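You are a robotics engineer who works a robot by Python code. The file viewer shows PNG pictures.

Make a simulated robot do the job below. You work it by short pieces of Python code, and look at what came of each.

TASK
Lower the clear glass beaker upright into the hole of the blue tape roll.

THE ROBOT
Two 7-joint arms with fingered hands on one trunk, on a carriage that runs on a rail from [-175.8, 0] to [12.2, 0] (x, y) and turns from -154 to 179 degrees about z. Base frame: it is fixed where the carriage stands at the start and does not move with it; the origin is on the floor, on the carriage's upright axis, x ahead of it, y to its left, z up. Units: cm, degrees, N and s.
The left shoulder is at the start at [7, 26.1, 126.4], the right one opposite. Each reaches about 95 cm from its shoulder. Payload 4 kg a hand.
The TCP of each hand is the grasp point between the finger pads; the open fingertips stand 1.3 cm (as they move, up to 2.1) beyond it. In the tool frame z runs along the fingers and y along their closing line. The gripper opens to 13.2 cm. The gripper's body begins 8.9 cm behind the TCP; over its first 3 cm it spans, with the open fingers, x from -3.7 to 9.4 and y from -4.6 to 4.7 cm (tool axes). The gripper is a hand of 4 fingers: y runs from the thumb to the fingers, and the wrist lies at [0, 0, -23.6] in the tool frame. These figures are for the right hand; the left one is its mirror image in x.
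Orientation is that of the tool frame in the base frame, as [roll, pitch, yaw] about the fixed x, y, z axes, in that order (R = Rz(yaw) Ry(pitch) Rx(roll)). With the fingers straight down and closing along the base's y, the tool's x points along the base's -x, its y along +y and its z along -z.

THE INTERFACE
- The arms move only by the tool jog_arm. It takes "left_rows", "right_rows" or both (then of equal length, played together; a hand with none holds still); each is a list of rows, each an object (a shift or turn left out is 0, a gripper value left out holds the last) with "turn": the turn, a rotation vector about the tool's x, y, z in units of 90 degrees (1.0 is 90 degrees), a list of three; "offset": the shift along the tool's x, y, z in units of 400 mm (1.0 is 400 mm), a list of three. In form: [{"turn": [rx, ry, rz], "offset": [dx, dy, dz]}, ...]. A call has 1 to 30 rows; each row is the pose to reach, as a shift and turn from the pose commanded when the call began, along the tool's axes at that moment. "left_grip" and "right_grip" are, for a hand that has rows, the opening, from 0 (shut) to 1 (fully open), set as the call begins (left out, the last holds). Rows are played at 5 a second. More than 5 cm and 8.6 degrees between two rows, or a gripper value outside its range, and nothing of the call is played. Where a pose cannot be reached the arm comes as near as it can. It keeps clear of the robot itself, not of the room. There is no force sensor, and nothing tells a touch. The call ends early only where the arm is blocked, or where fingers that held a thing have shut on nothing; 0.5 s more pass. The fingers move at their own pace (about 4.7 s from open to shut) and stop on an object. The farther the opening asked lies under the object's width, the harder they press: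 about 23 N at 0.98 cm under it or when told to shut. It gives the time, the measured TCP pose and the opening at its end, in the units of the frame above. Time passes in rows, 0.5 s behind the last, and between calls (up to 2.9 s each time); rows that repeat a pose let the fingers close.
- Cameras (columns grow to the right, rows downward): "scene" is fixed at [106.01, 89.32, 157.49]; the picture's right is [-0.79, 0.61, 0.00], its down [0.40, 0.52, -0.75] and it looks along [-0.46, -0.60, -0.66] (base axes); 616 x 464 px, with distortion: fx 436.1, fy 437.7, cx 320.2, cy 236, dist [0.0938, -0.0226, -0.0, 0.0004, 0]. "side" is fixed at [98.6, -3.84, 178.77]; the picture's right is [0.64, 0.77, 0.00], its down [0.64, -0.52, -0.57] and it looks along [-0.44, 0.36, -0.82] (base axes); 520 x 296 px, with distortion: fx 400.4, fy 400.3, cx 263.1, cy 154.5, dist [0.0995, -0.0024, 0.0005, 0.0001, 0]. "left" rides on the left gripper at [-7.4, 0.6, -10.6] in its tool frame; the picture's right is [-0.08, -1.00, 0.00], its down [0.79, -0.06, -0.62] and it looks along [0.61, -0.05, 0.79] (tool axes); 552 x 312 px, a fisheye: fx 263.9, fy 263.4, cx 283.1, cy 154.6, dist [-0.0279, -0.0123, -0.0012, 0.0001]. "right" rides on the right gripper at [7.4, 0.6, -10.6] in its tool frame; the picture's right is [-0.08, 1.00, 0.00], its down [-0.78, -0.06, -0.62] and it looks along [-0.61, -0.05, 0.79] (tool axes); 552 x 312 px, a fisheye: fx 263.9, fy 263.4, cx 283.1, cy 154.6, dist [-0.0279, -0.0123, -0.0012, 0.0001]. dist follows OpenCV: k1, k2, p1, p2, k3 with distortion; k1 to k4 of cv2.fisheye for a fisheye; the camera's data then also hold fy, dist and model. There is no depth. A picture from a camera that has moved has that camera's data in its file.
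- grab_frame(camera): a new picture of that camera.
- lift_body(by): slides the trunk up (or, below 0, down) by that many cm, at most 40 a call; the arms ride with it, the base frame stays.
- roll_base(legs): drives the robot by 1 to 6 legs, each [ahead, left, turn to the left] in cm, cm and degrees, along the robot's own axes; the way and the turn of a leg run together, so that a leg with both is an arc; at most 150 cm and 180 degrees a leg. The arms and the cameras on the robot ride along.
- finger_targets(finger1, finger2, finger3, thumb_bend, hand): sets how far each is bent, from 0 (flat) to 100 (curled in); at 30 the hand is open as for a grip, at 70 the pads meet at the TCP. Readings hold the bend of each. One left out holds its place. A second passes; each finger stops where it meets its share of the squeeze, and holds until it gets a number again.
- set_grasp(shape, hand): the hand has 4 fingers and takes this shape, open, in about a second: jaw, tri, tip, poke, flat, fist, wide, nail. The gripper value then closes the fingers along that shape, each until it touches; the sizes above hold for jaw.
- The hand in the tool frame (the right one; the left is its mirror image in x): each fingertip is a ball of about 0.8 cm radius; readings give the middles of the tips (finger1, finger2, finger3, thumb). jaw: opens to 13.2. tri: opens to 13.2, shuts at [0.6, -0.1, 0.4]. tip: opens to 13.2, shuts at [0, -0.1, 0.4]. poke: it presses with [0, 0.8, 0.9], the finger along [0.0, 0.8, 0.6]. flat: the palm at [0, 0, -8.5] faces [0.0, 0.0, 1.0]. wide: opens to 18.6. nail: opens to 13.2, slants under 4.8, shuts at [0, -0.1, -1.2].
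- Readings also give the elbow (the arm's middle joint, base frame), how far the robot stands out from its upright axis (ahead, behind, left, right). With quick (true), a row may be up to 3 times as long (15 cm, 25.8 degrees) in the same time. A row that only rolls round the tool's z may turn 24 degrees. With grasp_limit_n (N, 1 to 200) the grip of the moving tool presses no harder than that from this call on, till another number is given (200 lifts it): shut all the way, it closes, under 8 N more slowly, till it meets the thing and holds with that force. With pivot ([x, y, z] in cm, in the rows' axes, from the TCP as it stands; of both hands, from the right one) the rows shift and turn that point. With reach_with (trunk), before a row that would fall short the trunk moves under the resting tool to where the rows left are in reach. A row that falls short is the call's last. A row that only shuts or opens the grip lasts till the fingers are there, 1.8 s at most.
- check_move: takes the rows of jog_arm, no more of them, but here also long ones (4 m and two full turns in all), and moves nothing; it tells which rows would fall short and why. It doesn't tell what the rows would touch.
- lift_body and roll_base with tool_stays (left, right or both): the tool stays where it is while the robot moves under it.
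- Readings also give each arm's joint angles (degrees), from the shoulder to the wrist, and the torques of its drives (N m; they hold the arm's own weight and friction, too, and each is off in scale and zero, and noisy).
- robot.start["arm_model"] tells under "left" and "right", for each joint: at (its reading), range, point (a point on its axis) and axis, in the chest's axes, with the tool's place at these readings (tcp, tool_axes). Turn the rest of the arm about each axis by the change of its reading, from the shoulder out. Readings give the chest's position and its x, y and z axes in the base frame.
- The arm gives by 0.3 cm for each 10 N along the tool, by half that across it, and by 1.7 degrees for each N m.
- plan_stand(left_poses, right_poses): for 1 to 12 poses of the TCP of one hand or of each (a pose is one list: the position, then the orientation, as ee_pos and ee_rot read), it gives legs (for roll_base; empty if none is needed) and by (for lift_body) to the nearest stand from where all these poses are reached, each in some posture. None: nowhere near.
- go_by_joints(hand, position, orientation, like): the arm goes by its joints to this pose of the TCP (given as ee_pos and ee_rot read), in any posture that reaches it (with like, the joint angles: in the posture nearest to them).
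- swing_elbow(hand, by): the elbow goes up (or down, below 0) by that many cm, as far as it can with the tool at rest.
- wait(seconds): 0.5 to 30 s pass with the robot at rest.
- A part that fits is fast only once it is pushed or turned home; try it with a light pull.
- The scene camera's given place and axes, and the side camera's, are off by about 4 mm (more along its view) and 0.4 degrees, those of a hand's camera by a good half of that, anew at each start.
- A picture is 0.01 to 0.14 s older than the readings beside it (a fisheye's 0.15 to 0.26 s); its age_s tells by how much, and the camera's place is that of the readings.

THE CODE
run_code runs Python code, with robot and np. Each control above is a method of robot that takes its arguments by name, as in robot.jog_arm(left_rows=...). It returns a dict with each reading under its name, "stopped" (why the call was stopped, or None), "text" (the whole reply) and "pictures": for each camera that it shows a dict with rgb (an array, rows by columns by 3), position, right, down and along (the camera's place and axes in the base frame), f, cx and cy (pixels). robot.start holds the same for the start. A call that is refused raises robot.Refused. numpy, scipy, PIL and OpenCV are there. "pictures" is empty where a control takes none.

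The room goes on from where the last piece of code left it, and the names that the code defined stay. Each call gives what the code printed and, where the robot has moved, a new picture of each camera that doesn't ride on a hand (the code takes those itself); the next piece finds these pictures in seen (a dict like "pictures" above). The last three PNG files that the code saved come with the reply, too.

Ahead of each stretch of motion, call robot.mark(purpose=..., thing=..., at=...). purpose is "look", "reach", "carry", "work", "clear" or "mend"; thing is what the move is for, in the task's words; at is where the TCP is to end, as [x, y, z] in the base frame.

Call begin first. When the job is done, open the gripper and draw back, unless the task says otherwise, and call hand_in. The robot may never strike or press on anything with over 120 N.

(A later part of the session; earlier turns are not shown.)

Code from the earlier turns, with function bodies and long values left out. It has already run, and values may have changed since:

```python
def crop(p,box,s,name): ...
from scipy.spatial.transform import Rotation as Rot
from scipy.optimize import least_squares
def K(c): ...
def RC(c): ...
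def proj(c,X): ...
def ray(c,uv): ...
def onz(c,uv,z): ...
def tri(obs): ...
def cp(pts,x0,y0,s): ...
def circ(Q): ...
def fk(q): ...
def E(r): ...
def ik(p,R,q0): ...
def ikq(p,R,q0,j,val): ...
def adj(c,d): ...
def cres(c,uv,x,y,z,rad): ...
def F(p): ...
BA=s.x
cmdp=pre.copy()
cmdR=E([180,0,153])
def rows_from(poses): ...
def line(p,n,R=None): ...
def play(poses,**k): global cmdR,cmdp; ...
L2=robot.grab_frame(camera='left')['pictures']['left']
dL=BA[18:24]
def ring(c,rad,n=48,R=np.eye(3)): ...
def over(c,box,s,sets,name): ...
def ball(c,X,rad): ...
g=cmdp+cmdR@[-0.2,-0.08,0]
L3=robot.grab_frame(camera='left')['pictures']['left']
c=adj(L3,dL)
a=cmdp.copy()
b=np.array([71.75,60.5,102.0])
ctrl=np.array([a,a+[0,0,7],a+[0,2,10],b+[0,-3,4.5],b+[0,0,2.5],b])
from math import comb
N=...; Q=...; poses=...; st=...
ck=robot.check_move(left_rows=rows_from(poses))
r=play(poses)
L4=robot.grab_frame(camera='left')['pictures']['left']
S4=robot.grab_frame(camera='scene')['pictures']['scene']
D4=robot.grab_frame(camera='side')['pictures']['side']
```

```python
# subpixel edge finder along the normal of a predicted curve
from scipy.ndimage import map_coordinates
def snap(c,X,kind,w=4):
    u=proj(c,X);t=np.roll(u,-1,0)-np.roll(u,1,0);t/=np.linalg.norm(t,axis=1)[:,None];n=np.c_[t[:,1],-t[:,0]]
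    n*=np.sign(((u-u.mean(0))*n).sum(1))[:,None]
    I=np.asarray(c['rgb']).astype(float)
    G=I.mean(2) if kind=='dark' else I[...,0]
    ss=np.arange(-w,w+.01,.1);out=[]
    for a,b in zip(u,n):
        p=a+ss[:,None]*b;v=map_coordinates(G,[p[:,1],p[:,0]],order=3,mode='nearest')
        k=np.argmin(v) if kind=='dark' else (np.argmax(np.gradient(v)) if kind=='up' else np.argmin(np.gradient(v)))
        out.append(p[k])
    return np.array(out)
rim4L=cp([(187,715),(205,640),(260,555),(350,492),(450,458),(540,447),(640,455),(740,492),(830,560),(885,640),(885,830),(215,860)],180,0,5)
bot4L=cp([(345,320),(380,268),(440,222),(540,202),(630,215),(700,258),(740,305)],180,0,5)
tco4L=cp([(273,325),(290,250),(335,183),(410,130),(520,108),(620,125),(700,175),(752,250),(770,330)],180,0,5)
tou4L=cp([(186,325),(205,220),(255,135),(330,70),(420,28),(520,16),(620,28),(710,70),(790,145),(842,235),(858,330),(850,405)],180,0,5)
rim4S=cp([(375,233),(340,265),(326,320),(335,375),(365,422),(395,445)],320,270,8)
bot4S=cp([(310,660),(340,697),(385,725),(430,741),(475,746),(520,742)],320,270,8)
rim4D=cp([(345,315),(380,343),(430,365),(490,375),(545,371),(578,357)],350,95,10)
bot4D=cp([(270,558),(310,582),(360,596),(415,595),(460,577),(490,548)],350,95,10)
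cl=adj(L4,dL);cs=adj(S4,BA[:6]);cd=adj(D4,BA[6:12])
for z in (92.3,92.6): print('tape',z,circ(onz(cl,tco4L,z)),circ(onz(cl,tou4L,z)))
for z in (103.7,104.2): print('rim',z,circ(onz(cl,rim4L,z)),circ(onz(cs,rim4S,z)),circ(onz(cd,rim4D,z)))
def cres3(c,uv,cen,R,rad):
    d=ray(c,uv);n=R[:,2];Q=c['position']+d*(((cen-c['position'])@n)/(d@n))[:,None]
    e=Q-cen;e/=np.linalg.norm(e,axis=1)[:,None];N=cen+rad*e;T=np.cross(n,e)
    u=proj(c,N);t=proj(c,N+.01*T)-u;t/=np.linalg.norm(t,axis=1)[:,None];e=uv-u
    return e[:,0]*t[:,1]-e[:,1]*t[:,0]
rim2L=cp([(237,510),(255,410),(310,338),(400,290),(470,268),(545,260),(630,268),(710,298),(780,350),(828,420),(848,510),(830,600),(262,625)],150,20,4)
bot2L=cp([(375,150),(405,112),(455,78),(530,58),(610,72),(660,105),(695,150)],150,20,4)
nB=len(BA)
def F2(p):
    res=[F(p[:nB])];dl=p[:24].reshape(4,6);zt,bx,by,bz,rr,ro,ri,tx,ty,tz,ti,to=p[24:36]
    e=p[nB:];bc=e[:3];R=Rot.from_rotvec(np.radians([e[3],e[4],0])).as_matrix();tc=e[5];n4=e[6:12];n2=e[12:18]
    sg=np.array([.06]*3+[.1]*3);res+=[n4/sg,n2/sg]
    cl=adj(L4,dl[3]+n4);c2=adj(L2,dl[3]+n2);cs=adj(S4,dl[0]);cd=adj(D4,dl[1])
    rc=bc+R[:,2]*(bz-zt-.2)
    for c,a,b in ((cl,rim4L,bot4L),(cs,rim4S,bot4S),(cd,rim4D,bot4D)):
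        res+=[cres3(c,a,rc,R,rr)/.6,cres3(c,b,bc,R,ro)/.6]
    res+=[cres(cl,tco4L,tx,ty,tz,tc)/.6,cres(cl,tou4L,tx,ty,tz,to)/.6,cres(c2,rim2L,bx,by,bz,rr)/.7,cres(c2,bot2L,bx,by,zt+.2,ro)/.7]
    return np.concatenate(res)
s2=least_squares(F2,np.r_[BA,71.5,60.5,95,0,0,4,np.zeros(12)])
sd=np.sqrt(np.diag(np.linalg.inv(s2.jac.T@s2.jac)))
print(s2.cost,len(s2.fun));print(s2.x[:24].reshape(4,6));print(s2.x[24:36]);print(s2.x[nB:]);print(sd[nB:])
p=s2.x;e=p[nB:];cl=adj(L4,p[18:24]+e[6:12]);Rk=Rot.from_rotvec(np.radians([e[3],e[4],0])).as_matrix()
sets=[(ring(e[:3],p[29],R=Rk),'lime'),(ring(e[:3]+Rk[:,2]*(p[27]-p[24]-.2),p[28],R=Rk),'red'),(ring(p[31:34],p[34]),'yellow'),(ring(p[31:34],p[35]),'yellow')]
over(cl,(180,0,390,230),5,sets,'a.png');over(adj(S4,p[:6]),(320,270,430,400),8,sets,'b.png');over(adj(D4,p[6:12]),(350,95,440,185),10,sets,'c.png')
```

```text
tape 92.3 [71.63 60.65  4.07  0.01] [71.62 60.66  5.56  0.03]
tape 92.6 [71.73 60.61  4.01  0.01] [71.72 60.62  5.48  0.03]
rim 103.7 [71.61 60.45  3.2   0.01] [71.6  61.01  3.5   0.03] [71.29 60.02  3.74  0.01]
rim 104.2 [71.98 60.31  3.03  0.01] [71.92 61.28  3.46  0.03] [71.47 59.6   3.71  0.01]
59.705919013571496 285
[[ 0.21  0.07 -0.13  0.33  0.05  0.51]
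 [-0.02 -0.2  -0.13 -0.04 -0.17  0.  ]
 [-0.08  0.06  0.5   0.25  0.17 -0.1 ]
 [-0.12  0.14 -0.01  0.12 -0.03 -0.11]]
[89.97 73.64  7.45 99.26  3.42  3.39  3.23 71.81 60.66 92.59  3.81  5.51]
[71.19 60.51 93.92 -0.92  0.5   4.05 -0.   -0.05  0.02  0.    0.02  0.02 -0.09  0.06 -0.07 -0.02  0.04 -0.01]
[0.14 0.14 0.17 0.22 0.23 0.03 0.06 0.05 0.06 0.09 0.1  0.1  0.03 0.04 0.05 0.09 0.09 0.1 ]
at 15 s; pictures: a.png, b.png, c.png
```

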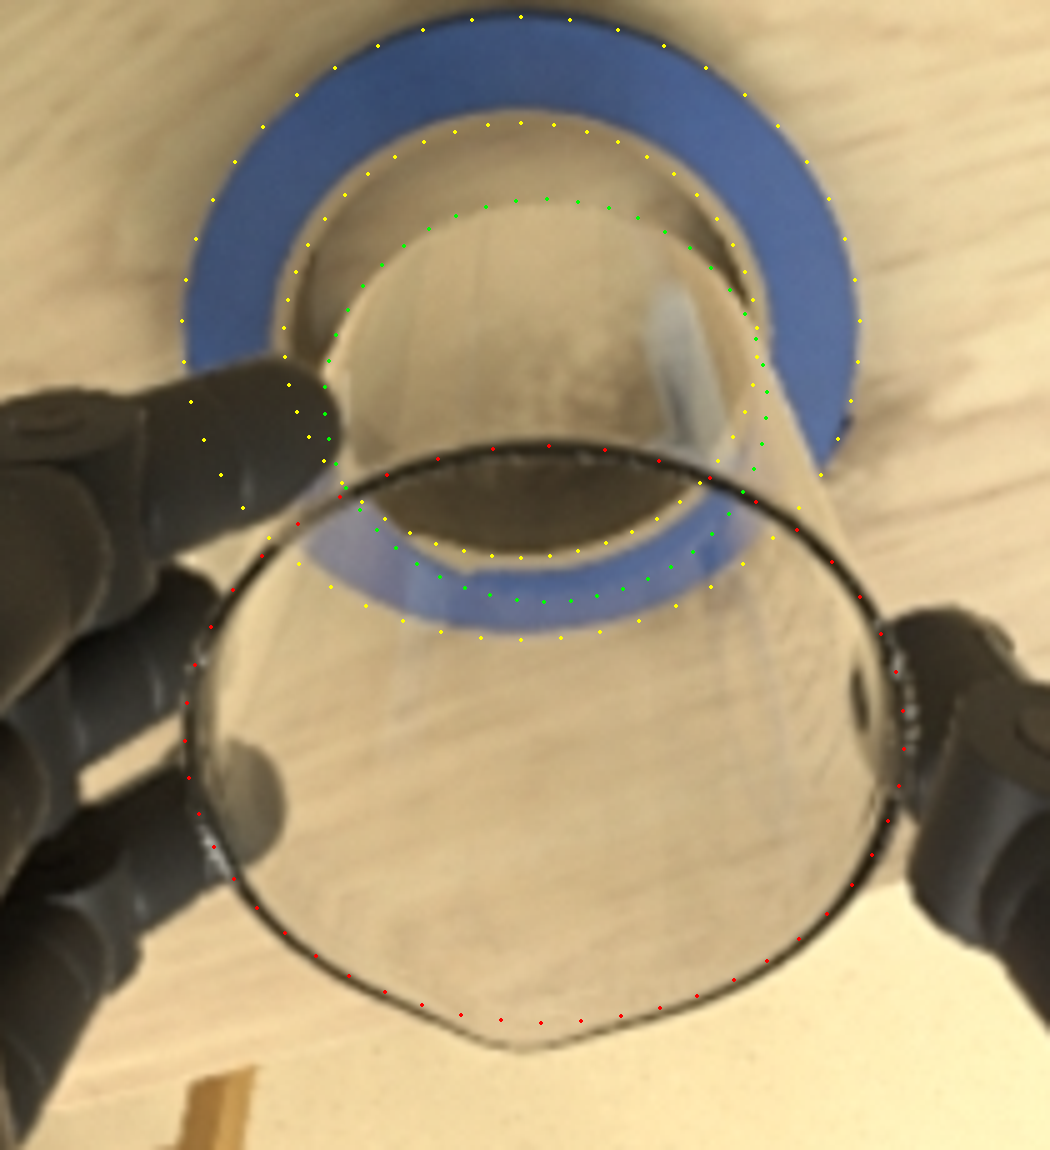

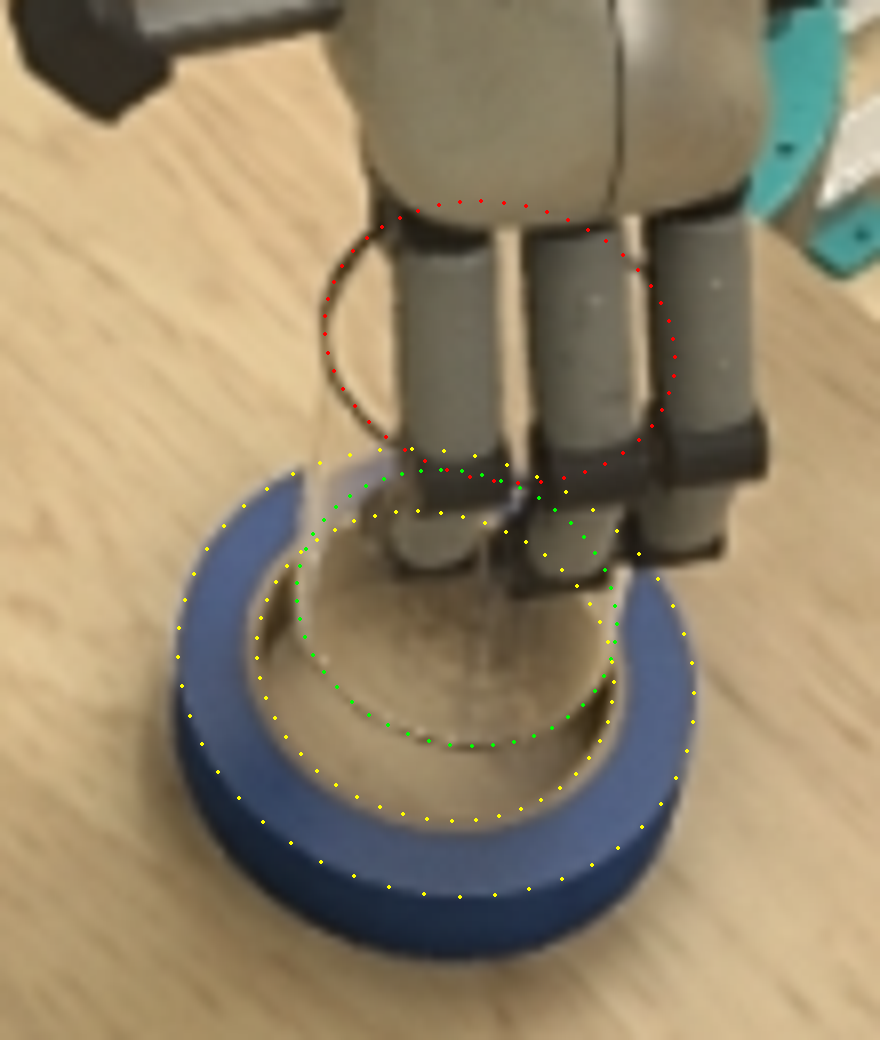

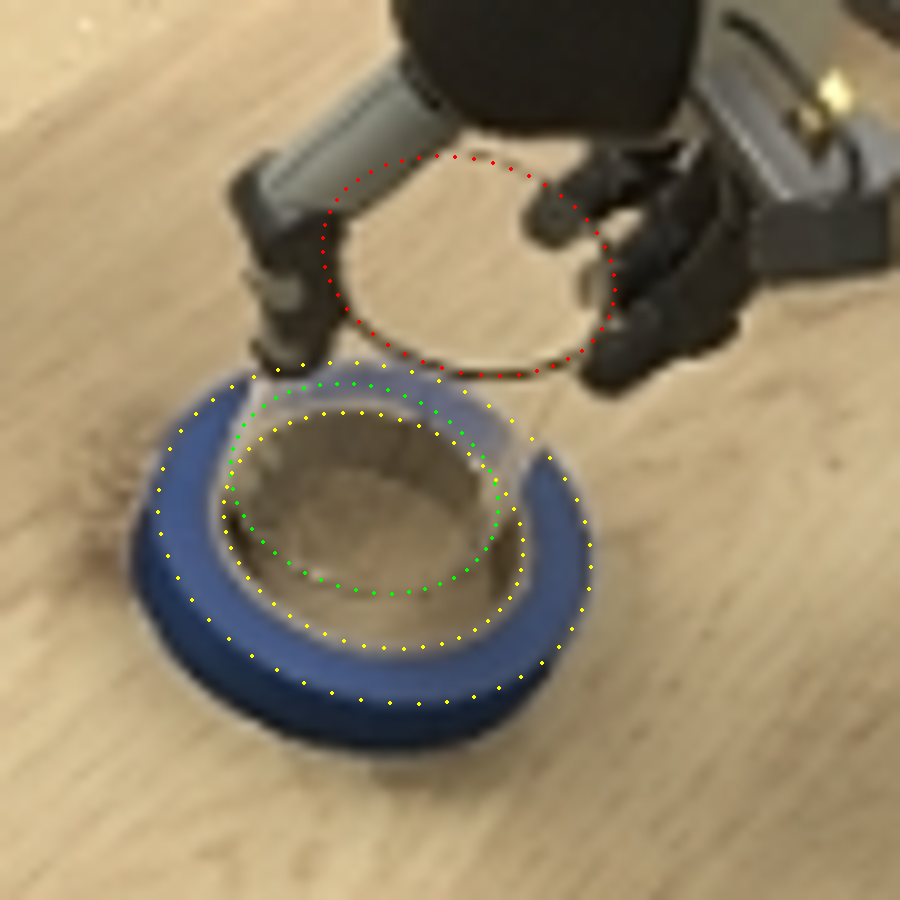

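```python
g5=robot.grab_frame(camera='left');L5=g5['pictures']['left'];print(g5['text'])
over(adj(L5,p[18:24]+e[6:12]),(180,0,390,230),5,sets,'a.png')
X=sets[1][0]
u4=snap(cl,X,'dark');u5=snap(dict(cl,rgb=L5['rgb']),X,'dark')
print(np.median(np.linalg.norm(u5-u4,axis=1)),(u5-u4).mean(0))
```

```text
taken
0.0 [ 0.01 -0.01]
at 15 s; pictures: a.png
```

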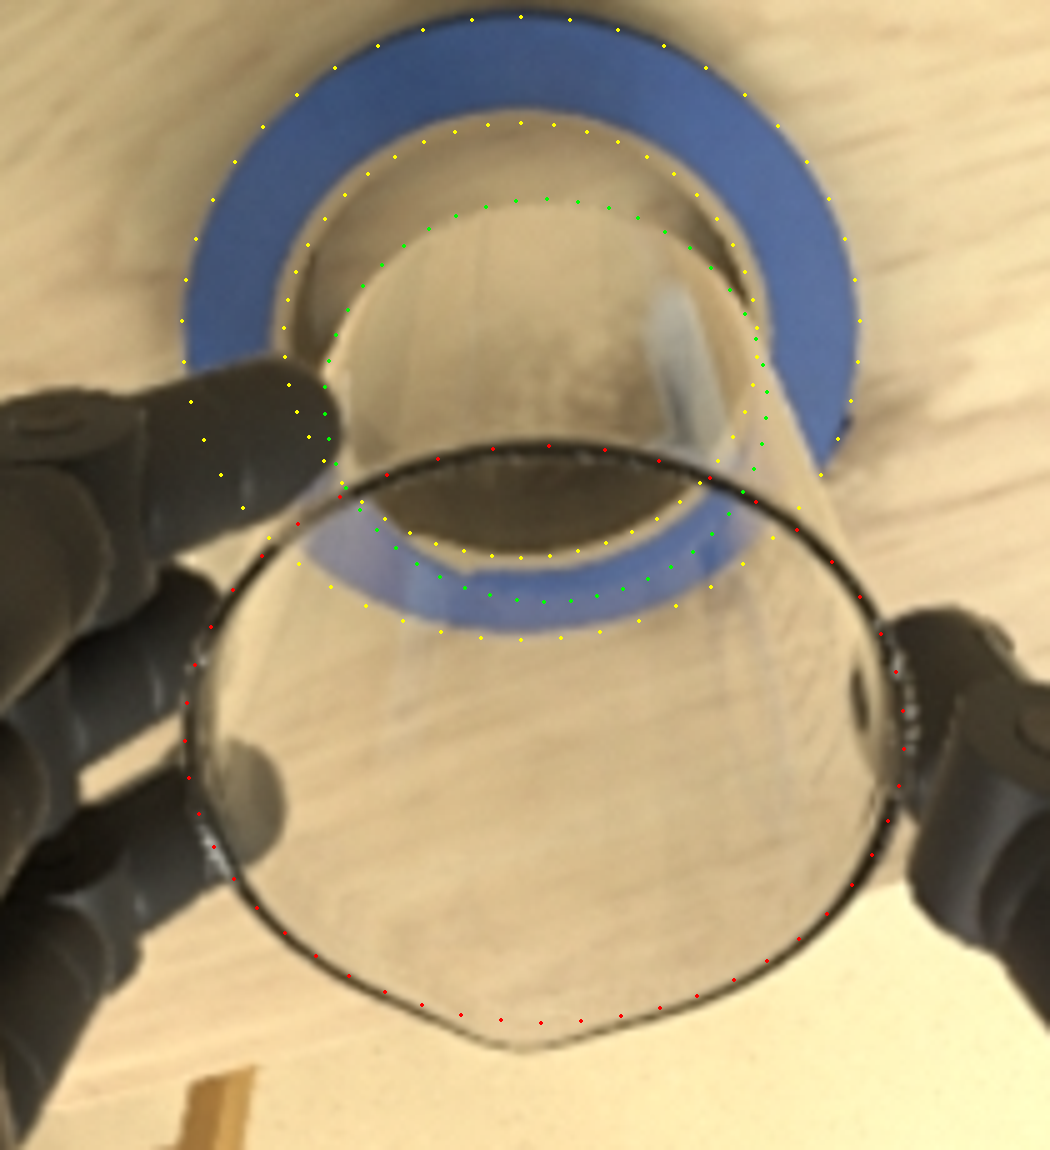

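```python
a=cmdp.copy();dxy=np.array([0.60,0.14,0])
robot.mark(purpose='carry',thing='clear glass beaker',at=(a+dxy+[0,0,-3.8]).round(2).tolist())
poses=[(a+dxy*f+[0,0,-h],cmdR) for f,h in ((.4,.1),(.8,.25),(1,.45),(1,.7),(1,1.0),(1,1.4),(1,1.8))]
r=play(poses)
L6=robot.grab_frame(camera='left')['pictures']['left'];rd6=r
S6=robot.grab_frame(camera='scene')['pictures']['scene'];D6=robot.grab_frame(camera='side')['pictures']['side']
mv=dxy+[0,0,-1.8]
sets6=[(sets[0][0]+mv,'lime'),(sets[1][0]+mv,'red')]+sets[2:]
over(adj(L6,p[18:24]),(180,0,390,230),5,sets6,'a.png');over(adj(S6,p[:6]),(320,270,430,400),8,sets6,'b.png');over(adj(D6,p[6:12]),(350,95,440,185),10,sets6,'c.png')
```

```text
stopped None
clock: 17.2
left_ee_pos: [72.49, 60.7, 100.24]
left_ee_rot: [179.9, 0.0, 153.1]
left_opening: 5.87
left_shape: jaw
left_bend: [59.0, 52.0, 55.0, 49.0]
left_fingertips: [[-2.3, 2.72, 0.49], [-0.02, 3.81, 0.48], [2.24, 3.38, 0.54], [-0.01, -4.49, 0.35]]
left_joint angles: [76.6, 71.8, -73.8, 48.6, -95.5, 89.7, -130.7]
left_joint torques: [13.36, 5.92, 7.19, 0.57, 0.94, -0.14, -0.11]
left_elbow: [39.55, 55.69, 124.39]
left joints allow a turn about the tool's z of: [40.0, -300.0]
trunk travel left (down, up): [-74.2, 19.8]
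robot x, y, heading: [7.85, 0.25, -10.1]
stands out: [63.0, 203.8, 81.3, 47.7]
chest position: [8.01, 0.07, 126.72]
chest axes: [[0.9847, -0.1742, -0.0002], [0.1742, 0.9847, -0.0001], [0.0002, 0.0001, 1.0]]
at 17 s; pictures: scene, side, a.png, b.png, c.png
```

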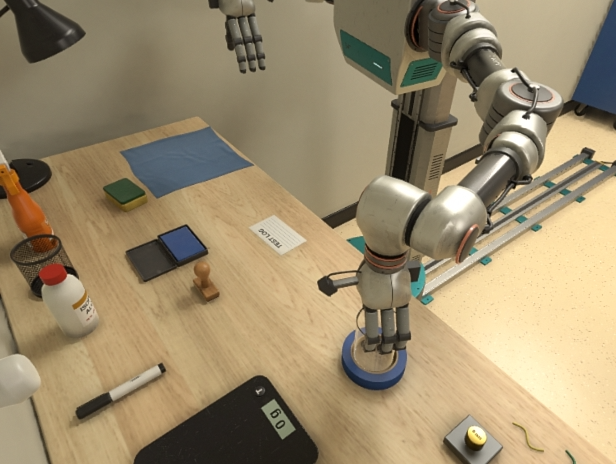

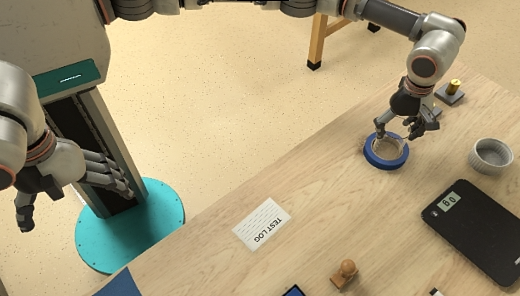

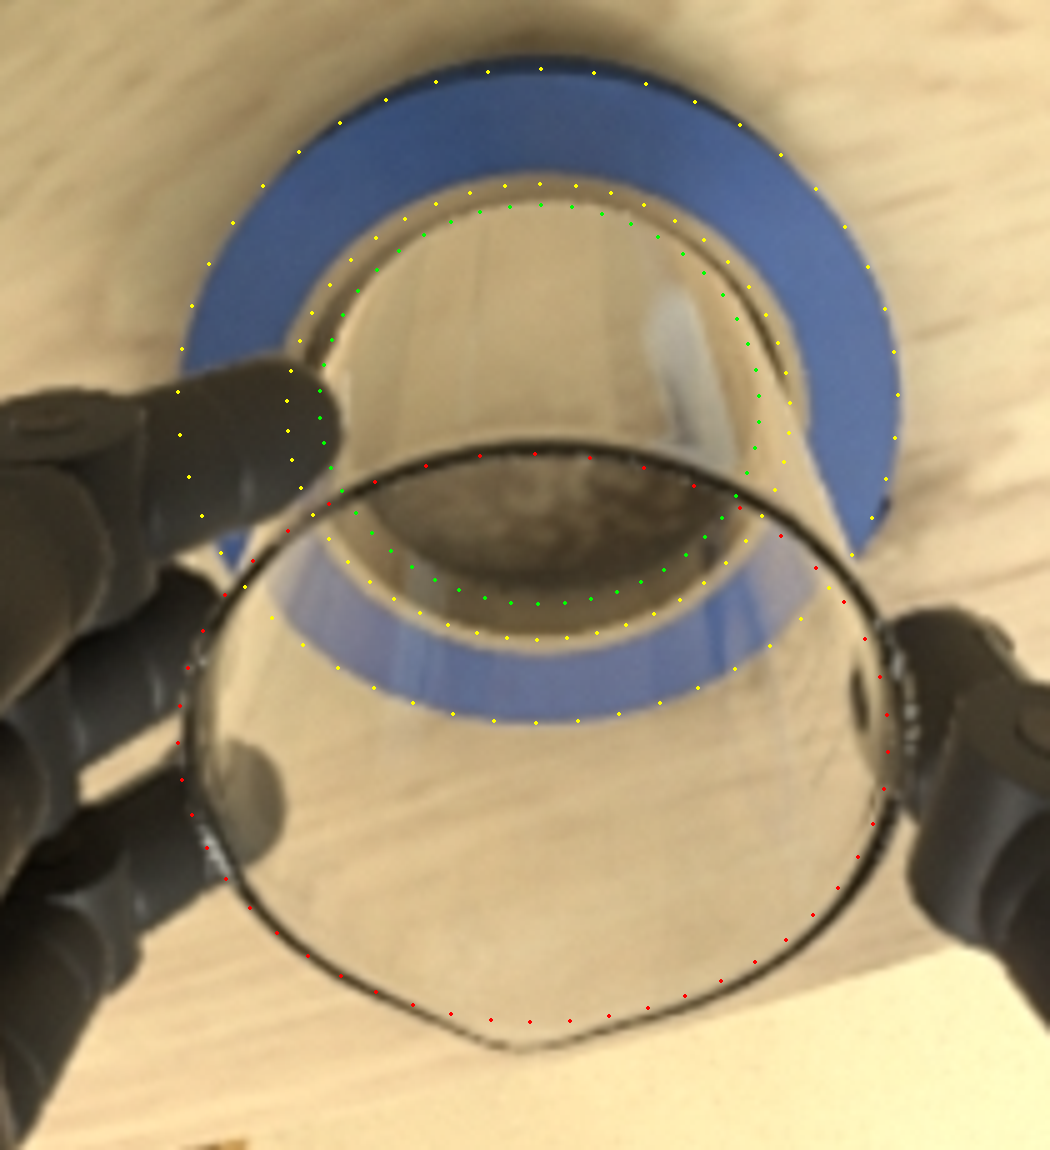

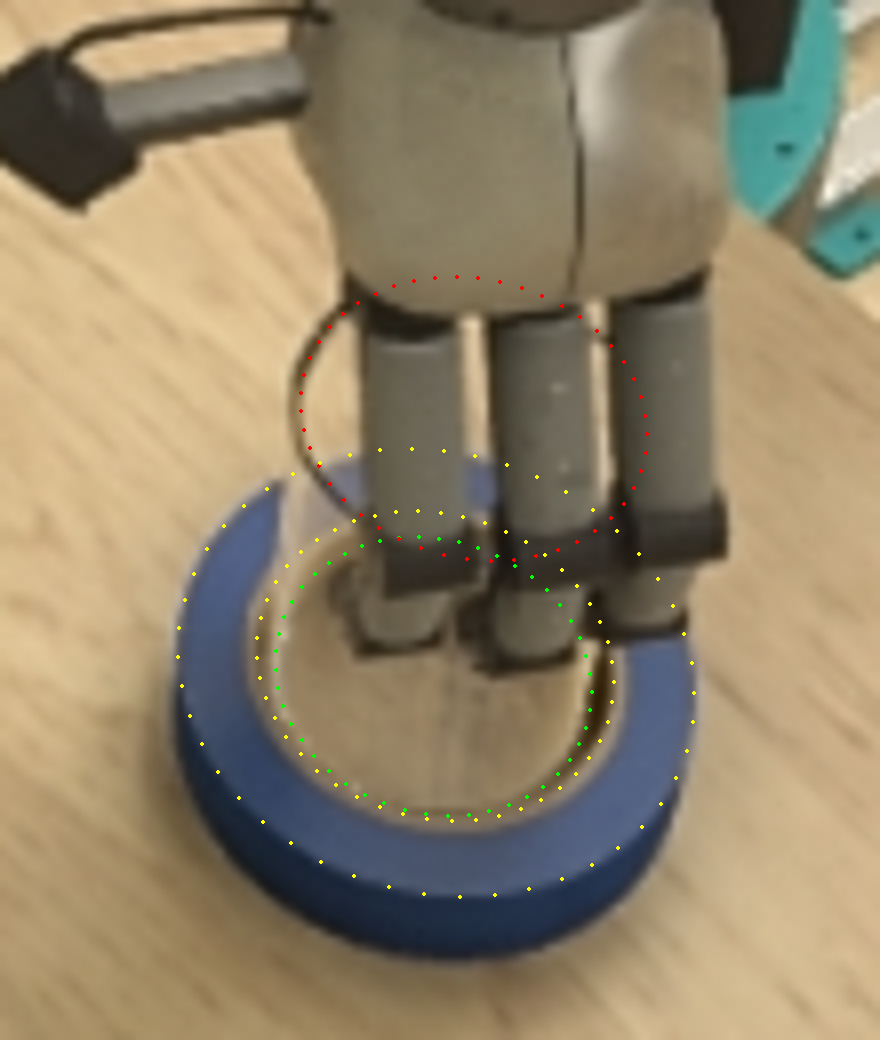

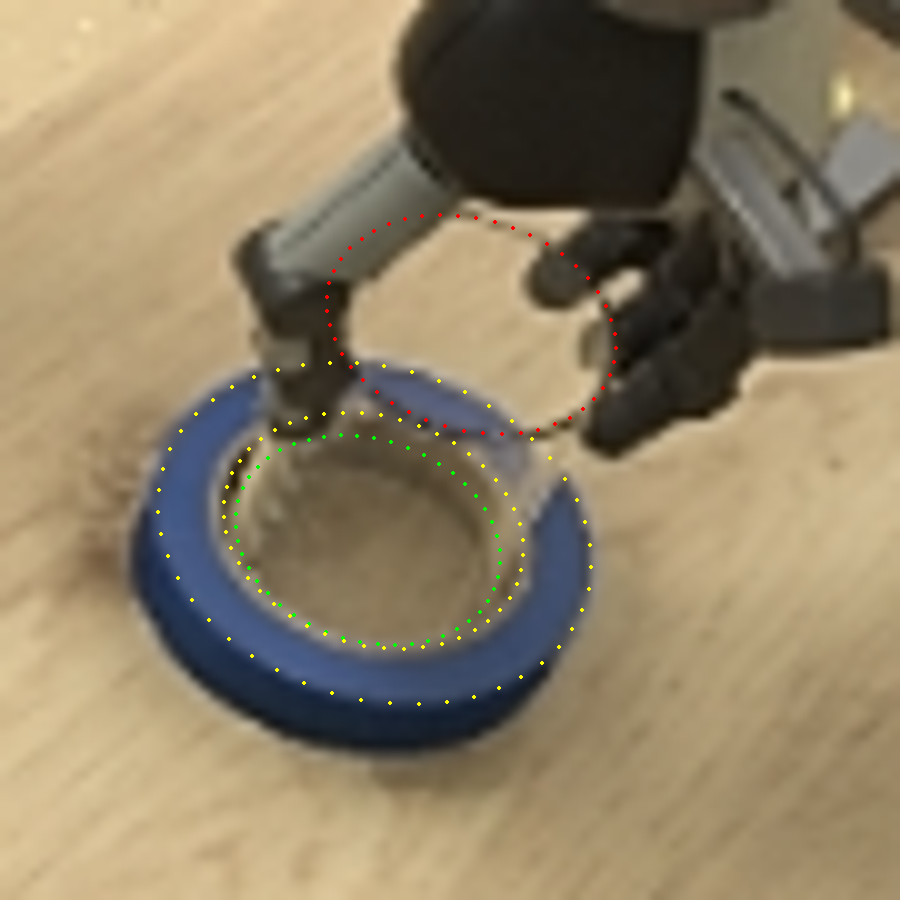

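```python
a=cmdp.copy()
poses=[(a+np.array([-0.08,0.02,0])*min(1,h)+[0,0,-h],cmdR) for h in (.4,.85,1.3,1.65,1.9,2.1)]
r=play(poses)
L7=robot.grab_frame(camera='left')['pictures']['left'];rd7=r
S7=robot.grab_frame(camera='scene')['pictures']['scene'];D7=robot.grab_frame(camera='side')['pictures']['side']
sets7=[(ring([p[31]+.08,p[32]+.14,p[27]],p[28]),'red')]+sets[2:]
over(adj(L7,p[18:24]),(180,0,390,230),5,sets7,'a.png');over(adj(S7,p[:6]),(320,270,430,400),8,sets7,'b.png');over(adj(D7,p[6:12]),(350,95,440,185),10,sets7,'c.png')
for Lx in (L4,L6,L7):
    u=snap(dict(cl,rgb=Lx['rgb']),X,'dark',w=7);m=u[:,1]<165
    print(np.median(u[m]-u4[m],axis=0),circ(onz(cl,u[m],103)))
```

```text
stopped None
clock: 18.9
left_ee_pos: [72.28, 60.52, 98.46]
left_ee_rot: [179.6, 0.1, 153.1]
left_opening: 5.88
left_shape: jaw
left_bend: [59.0, 52.0, 55.0, 49.0]
left_fingertips: [[-2.32, 2.52, 0.51], [-0.01, 3.64, 0.49], [2.24, 3.38, 0.54], [0.01, -4.35, 0.35]]
left_joint angles: [74.2, 71.9, -74.0, 48.8, -94.5, 87.3, -130.5]
left_joint torques: [11.1, 5.72, 5.14, -0.33, 0.35, 0.01, -0.09]
left_elbow: [39.15, 56.0, 123.8]
left joints allow a turn about the tool's z of: [40.0, -300.0]
trunk travel left (down, up): [-74.2, 19.8]
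robot x, y, heading: [7.85, 0.25, -10.1]
stands out: [62.8, 203.8, 81.2, 47.7]
chest position: [7.85, -0.13, 126.79]
chest axes: [[0.9847, -0.1743, 0.0004], [0.1743, 0.9847, 0.0006], [-0.0005, -0.0006, 1.0]]
[0. 0.] [71.12 60.77  3.63  0.13]
[0. 0.] [71.12 60.78  3.63  0.12]
[0.28 0.05] [71.11 60.73  3.61  0.13]
at 19 s; pictures: scene, side, a.png, b.png, c.png
```

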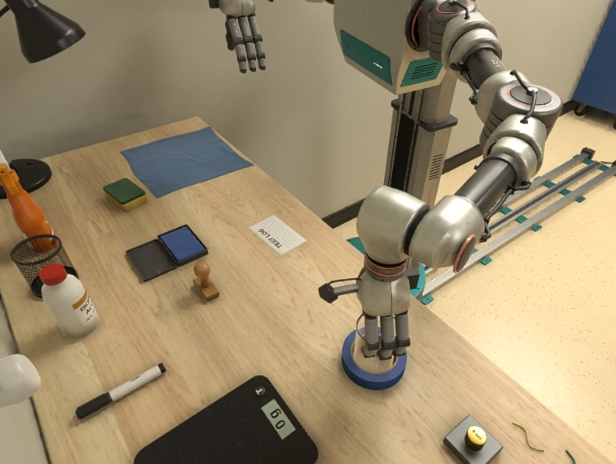

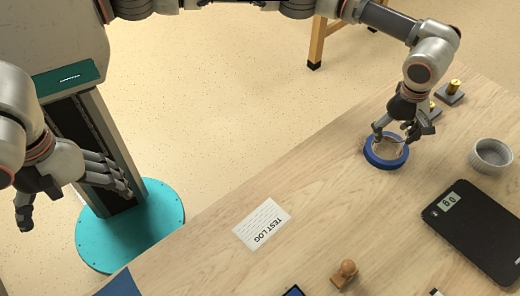

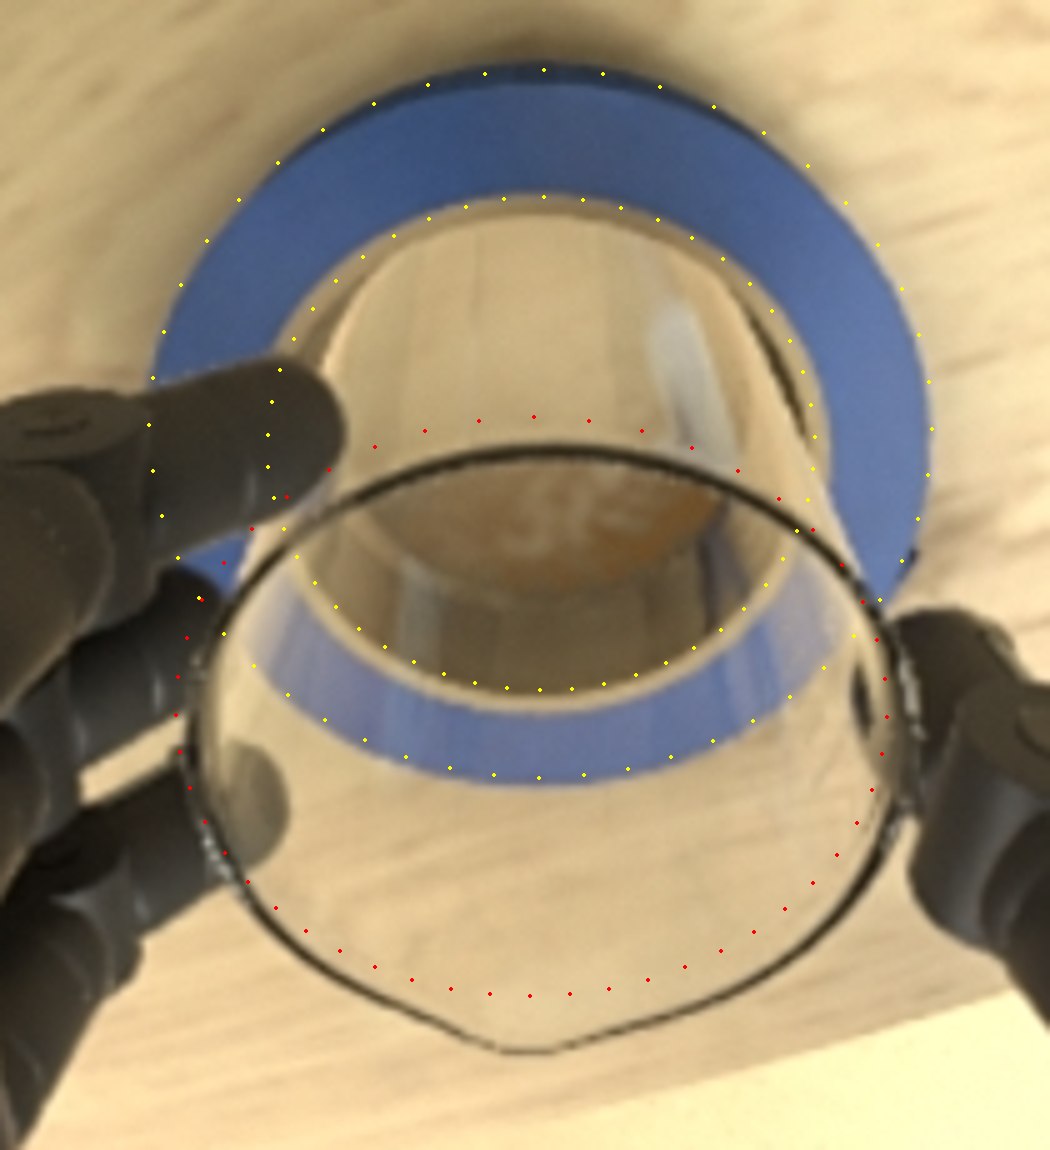

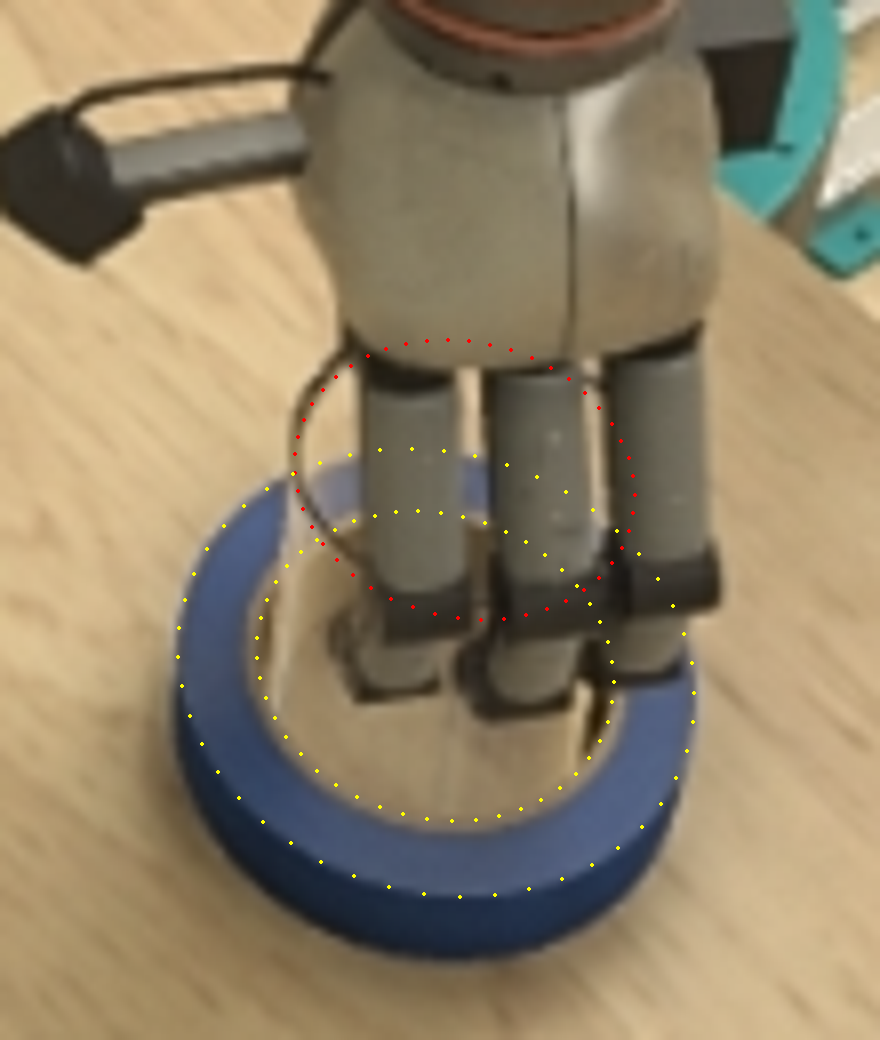

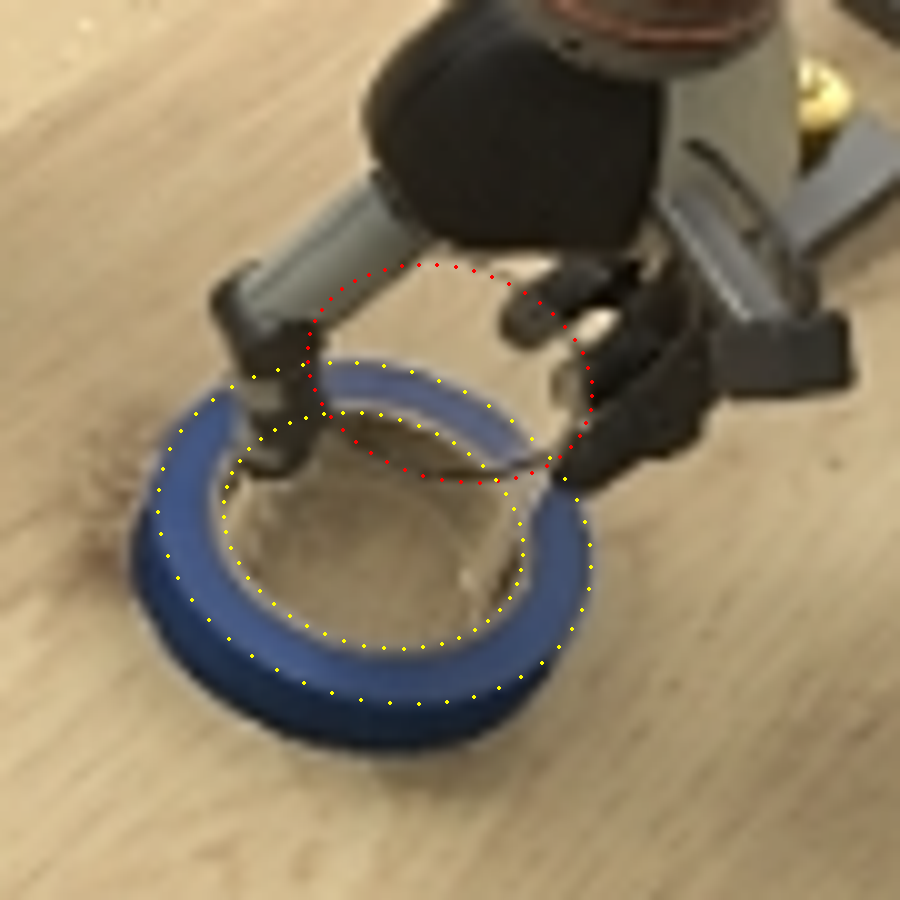

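```python
end=np.array([66.0,57.0,113.0])
robot.mark(purpose='clear',thing='clear glass beaker',at=end.tolist())
r=play([(cmdp+[0,0,0.25],cmdR)]*5,left_grip=0.8)
ft=np.array(r['left_fingertips'])
if r['left_opening']>8.5 and ft[:3,1].min()>4.7 and ft[3,1]<-5.1:
    a=cmdp.copy();ctrl=np.array([a,a+[0,0,6],a+[0,0,12],end]);N=10;poses=[]
    for t in np.arange(1,N+1)/N:
        s=t*t*(3-2*t);poses.append((sum(comb(3,i)*s**i*(1-s)**(3-i)*ctrl[i] for i in range(4)),cmdR))
    r=play(poses,left_grip=1.0)
L8=robot.grab_frame(camera='left')['pictures']['left']
S8=robot.grab_frame(camera='scene')['pictures']['scene'];D8=robot.grab_frame(camera='side')['pictures']['side']
sets8=[(ring([p[31],p[32],p[27]],p[28]),'red')]+sets[2:]
crop(L8,(0,0,552,312),2,'a.png');over(adj(S8,p[:6]),(320,270,430,400),8,sets8,'b.png');over(adj(D8,p[6:12]),(350,95,440,185),10,sets8,'c.png')
```

```text
stopped None
clock: 20.4
left_ee_pos: [72.35, 60.55, 98.28]
left_ee_rot: [179.8, 0.0, 153.1]
left_opening: 10.32
left_shape: jaw
left_bend: [38.0, 38.0, 38.0, 39.0]
left_fingertips: [[-2.21, 6.0, 0.65], [0.0, 6.06, 0.48], [2.31, 6.0, 0.57], [0.0, -6.39, 0.36]]
left_joint angles: [74.3, 71.8, -73.9, 48.6, -94.5, 87.5, -130.7]
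left_joint torques: [13.61, 6.39, 6.59, 0.47, 0.85, -0.11, -0.12]
left_elbow: [39.31, 56.15, 123.8]
left joints allow a turn about the tool's z of: [40.0, -300.0]
trunk travel left (down, up): [-74.2, 19.8]
robot x, y, heading: [7.85, 0.25, -10.1]
stands out: [62.8, 203.8, 81.4, 47.7]
chest position: [7.97, -0.02, 126.73]
chest axes: [[0.9847, -0.1742, 0.0], [0.1742, 0.9847, 0.0], [0.0, 0.0, 1.0]]
stopped None
clock: 22.9
left_ee_pos: [65.94, 57.07, 113.03]
left_ee_rot: [179.7, 0.0, 153.1]
left_opening: 13.1
left_shape: jaw
left_bend: [30.0, 30.0, 30.0, 30.0]
left_fingertips: [[-2.29, 7.32, 0.48], [0.0, 7.41, 0.46], [2.34, 7.41, 0.59], [0.03, -7.5, 0.43]]
left_joint angles: [86.9, 81.4, -68.7, 69.9, -97.1, 106.8, -119.5]
left_joint torques: [11.06, 1.88, 7.92, 0.82, 0.9, -0.09, -0.1]
left_elbow: [34.19, 58.93, 127.2]
left joints allow a turn about the tool's z of: [50.0, -290.0]
trunk travel left (down, up): [-74.2, 19.8]
robot x, y, heading: [7.85, 0.25, -10.1]
stands out: [59.3, 203.8, 76.9, 47.7]
chest position: [7.98, -0.02, 126.73]
chest axes: [[0.9847, -0.1742, -0.0001], [0.1742, 0.9847, 0.0], [0.0001, 0.0, 1.0]]
at 23 s; pictures: scene, side, a.png, b.png, c.png
```

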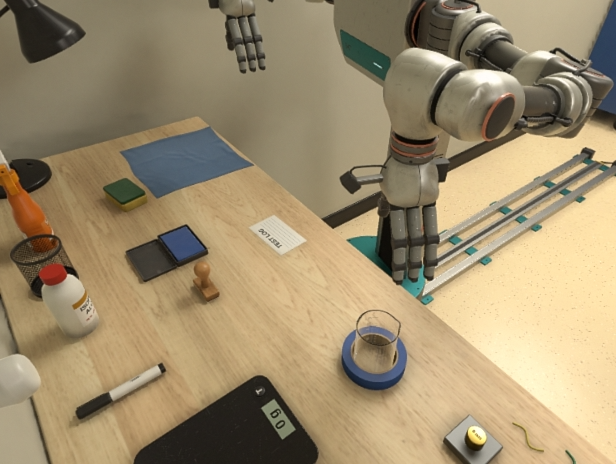

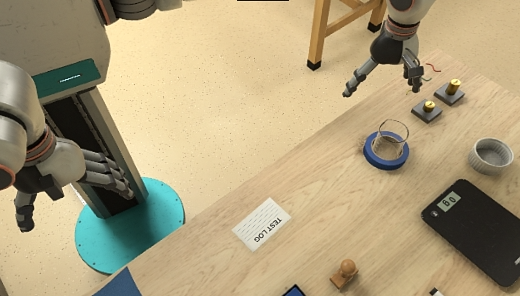

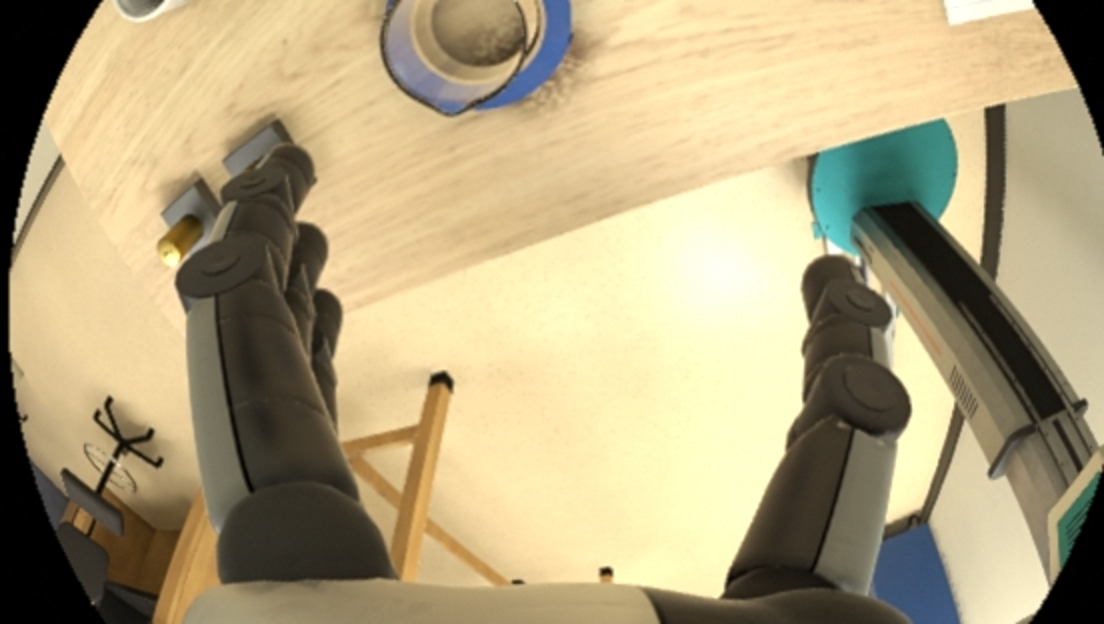

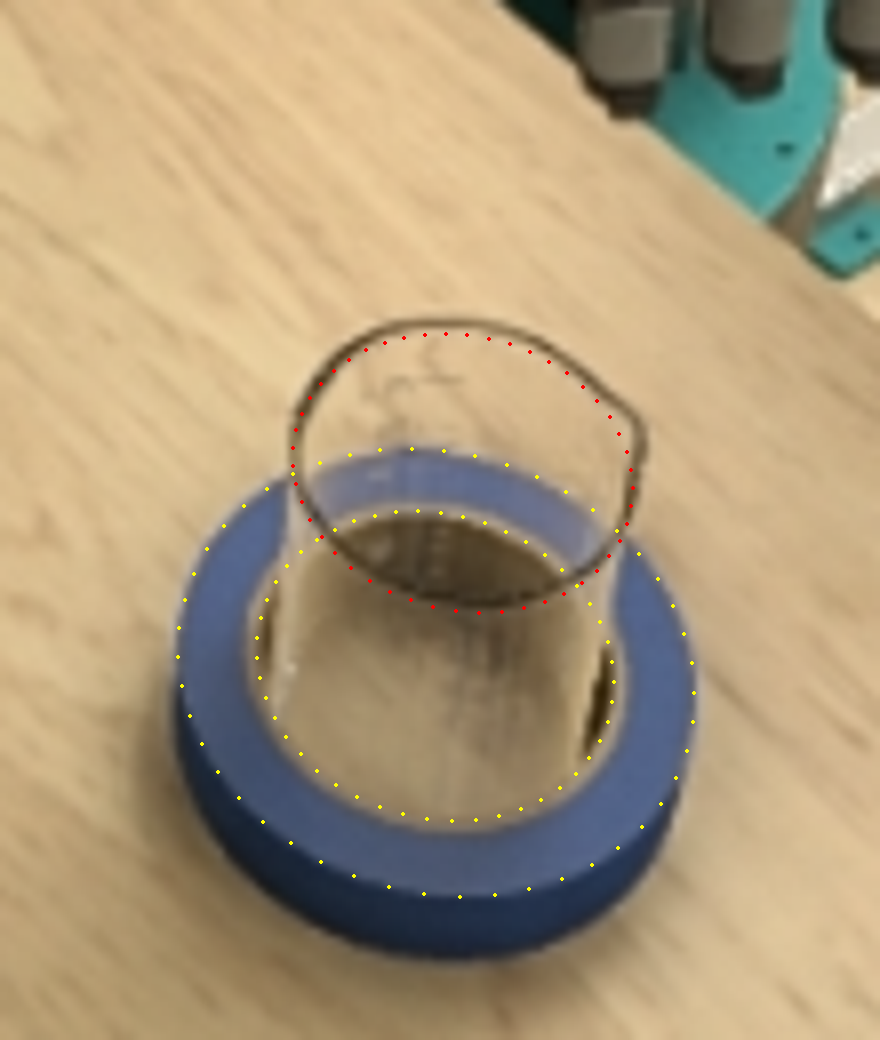

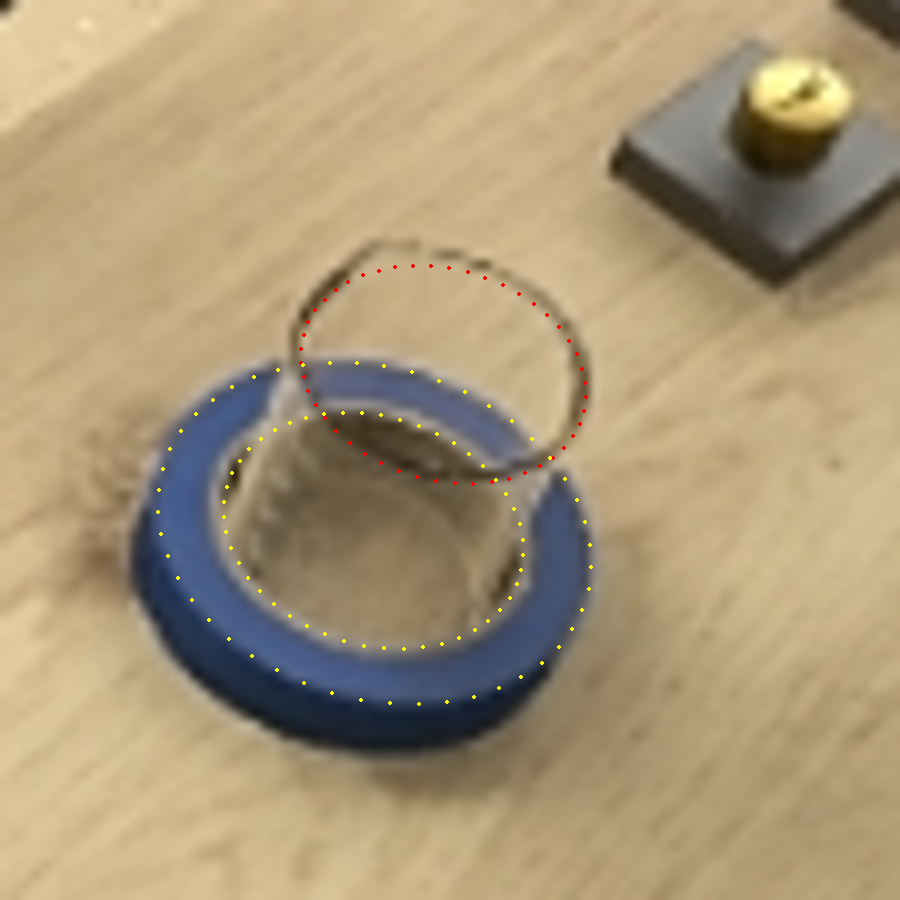

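Request:
hand_in()

```text
Handed in.
```

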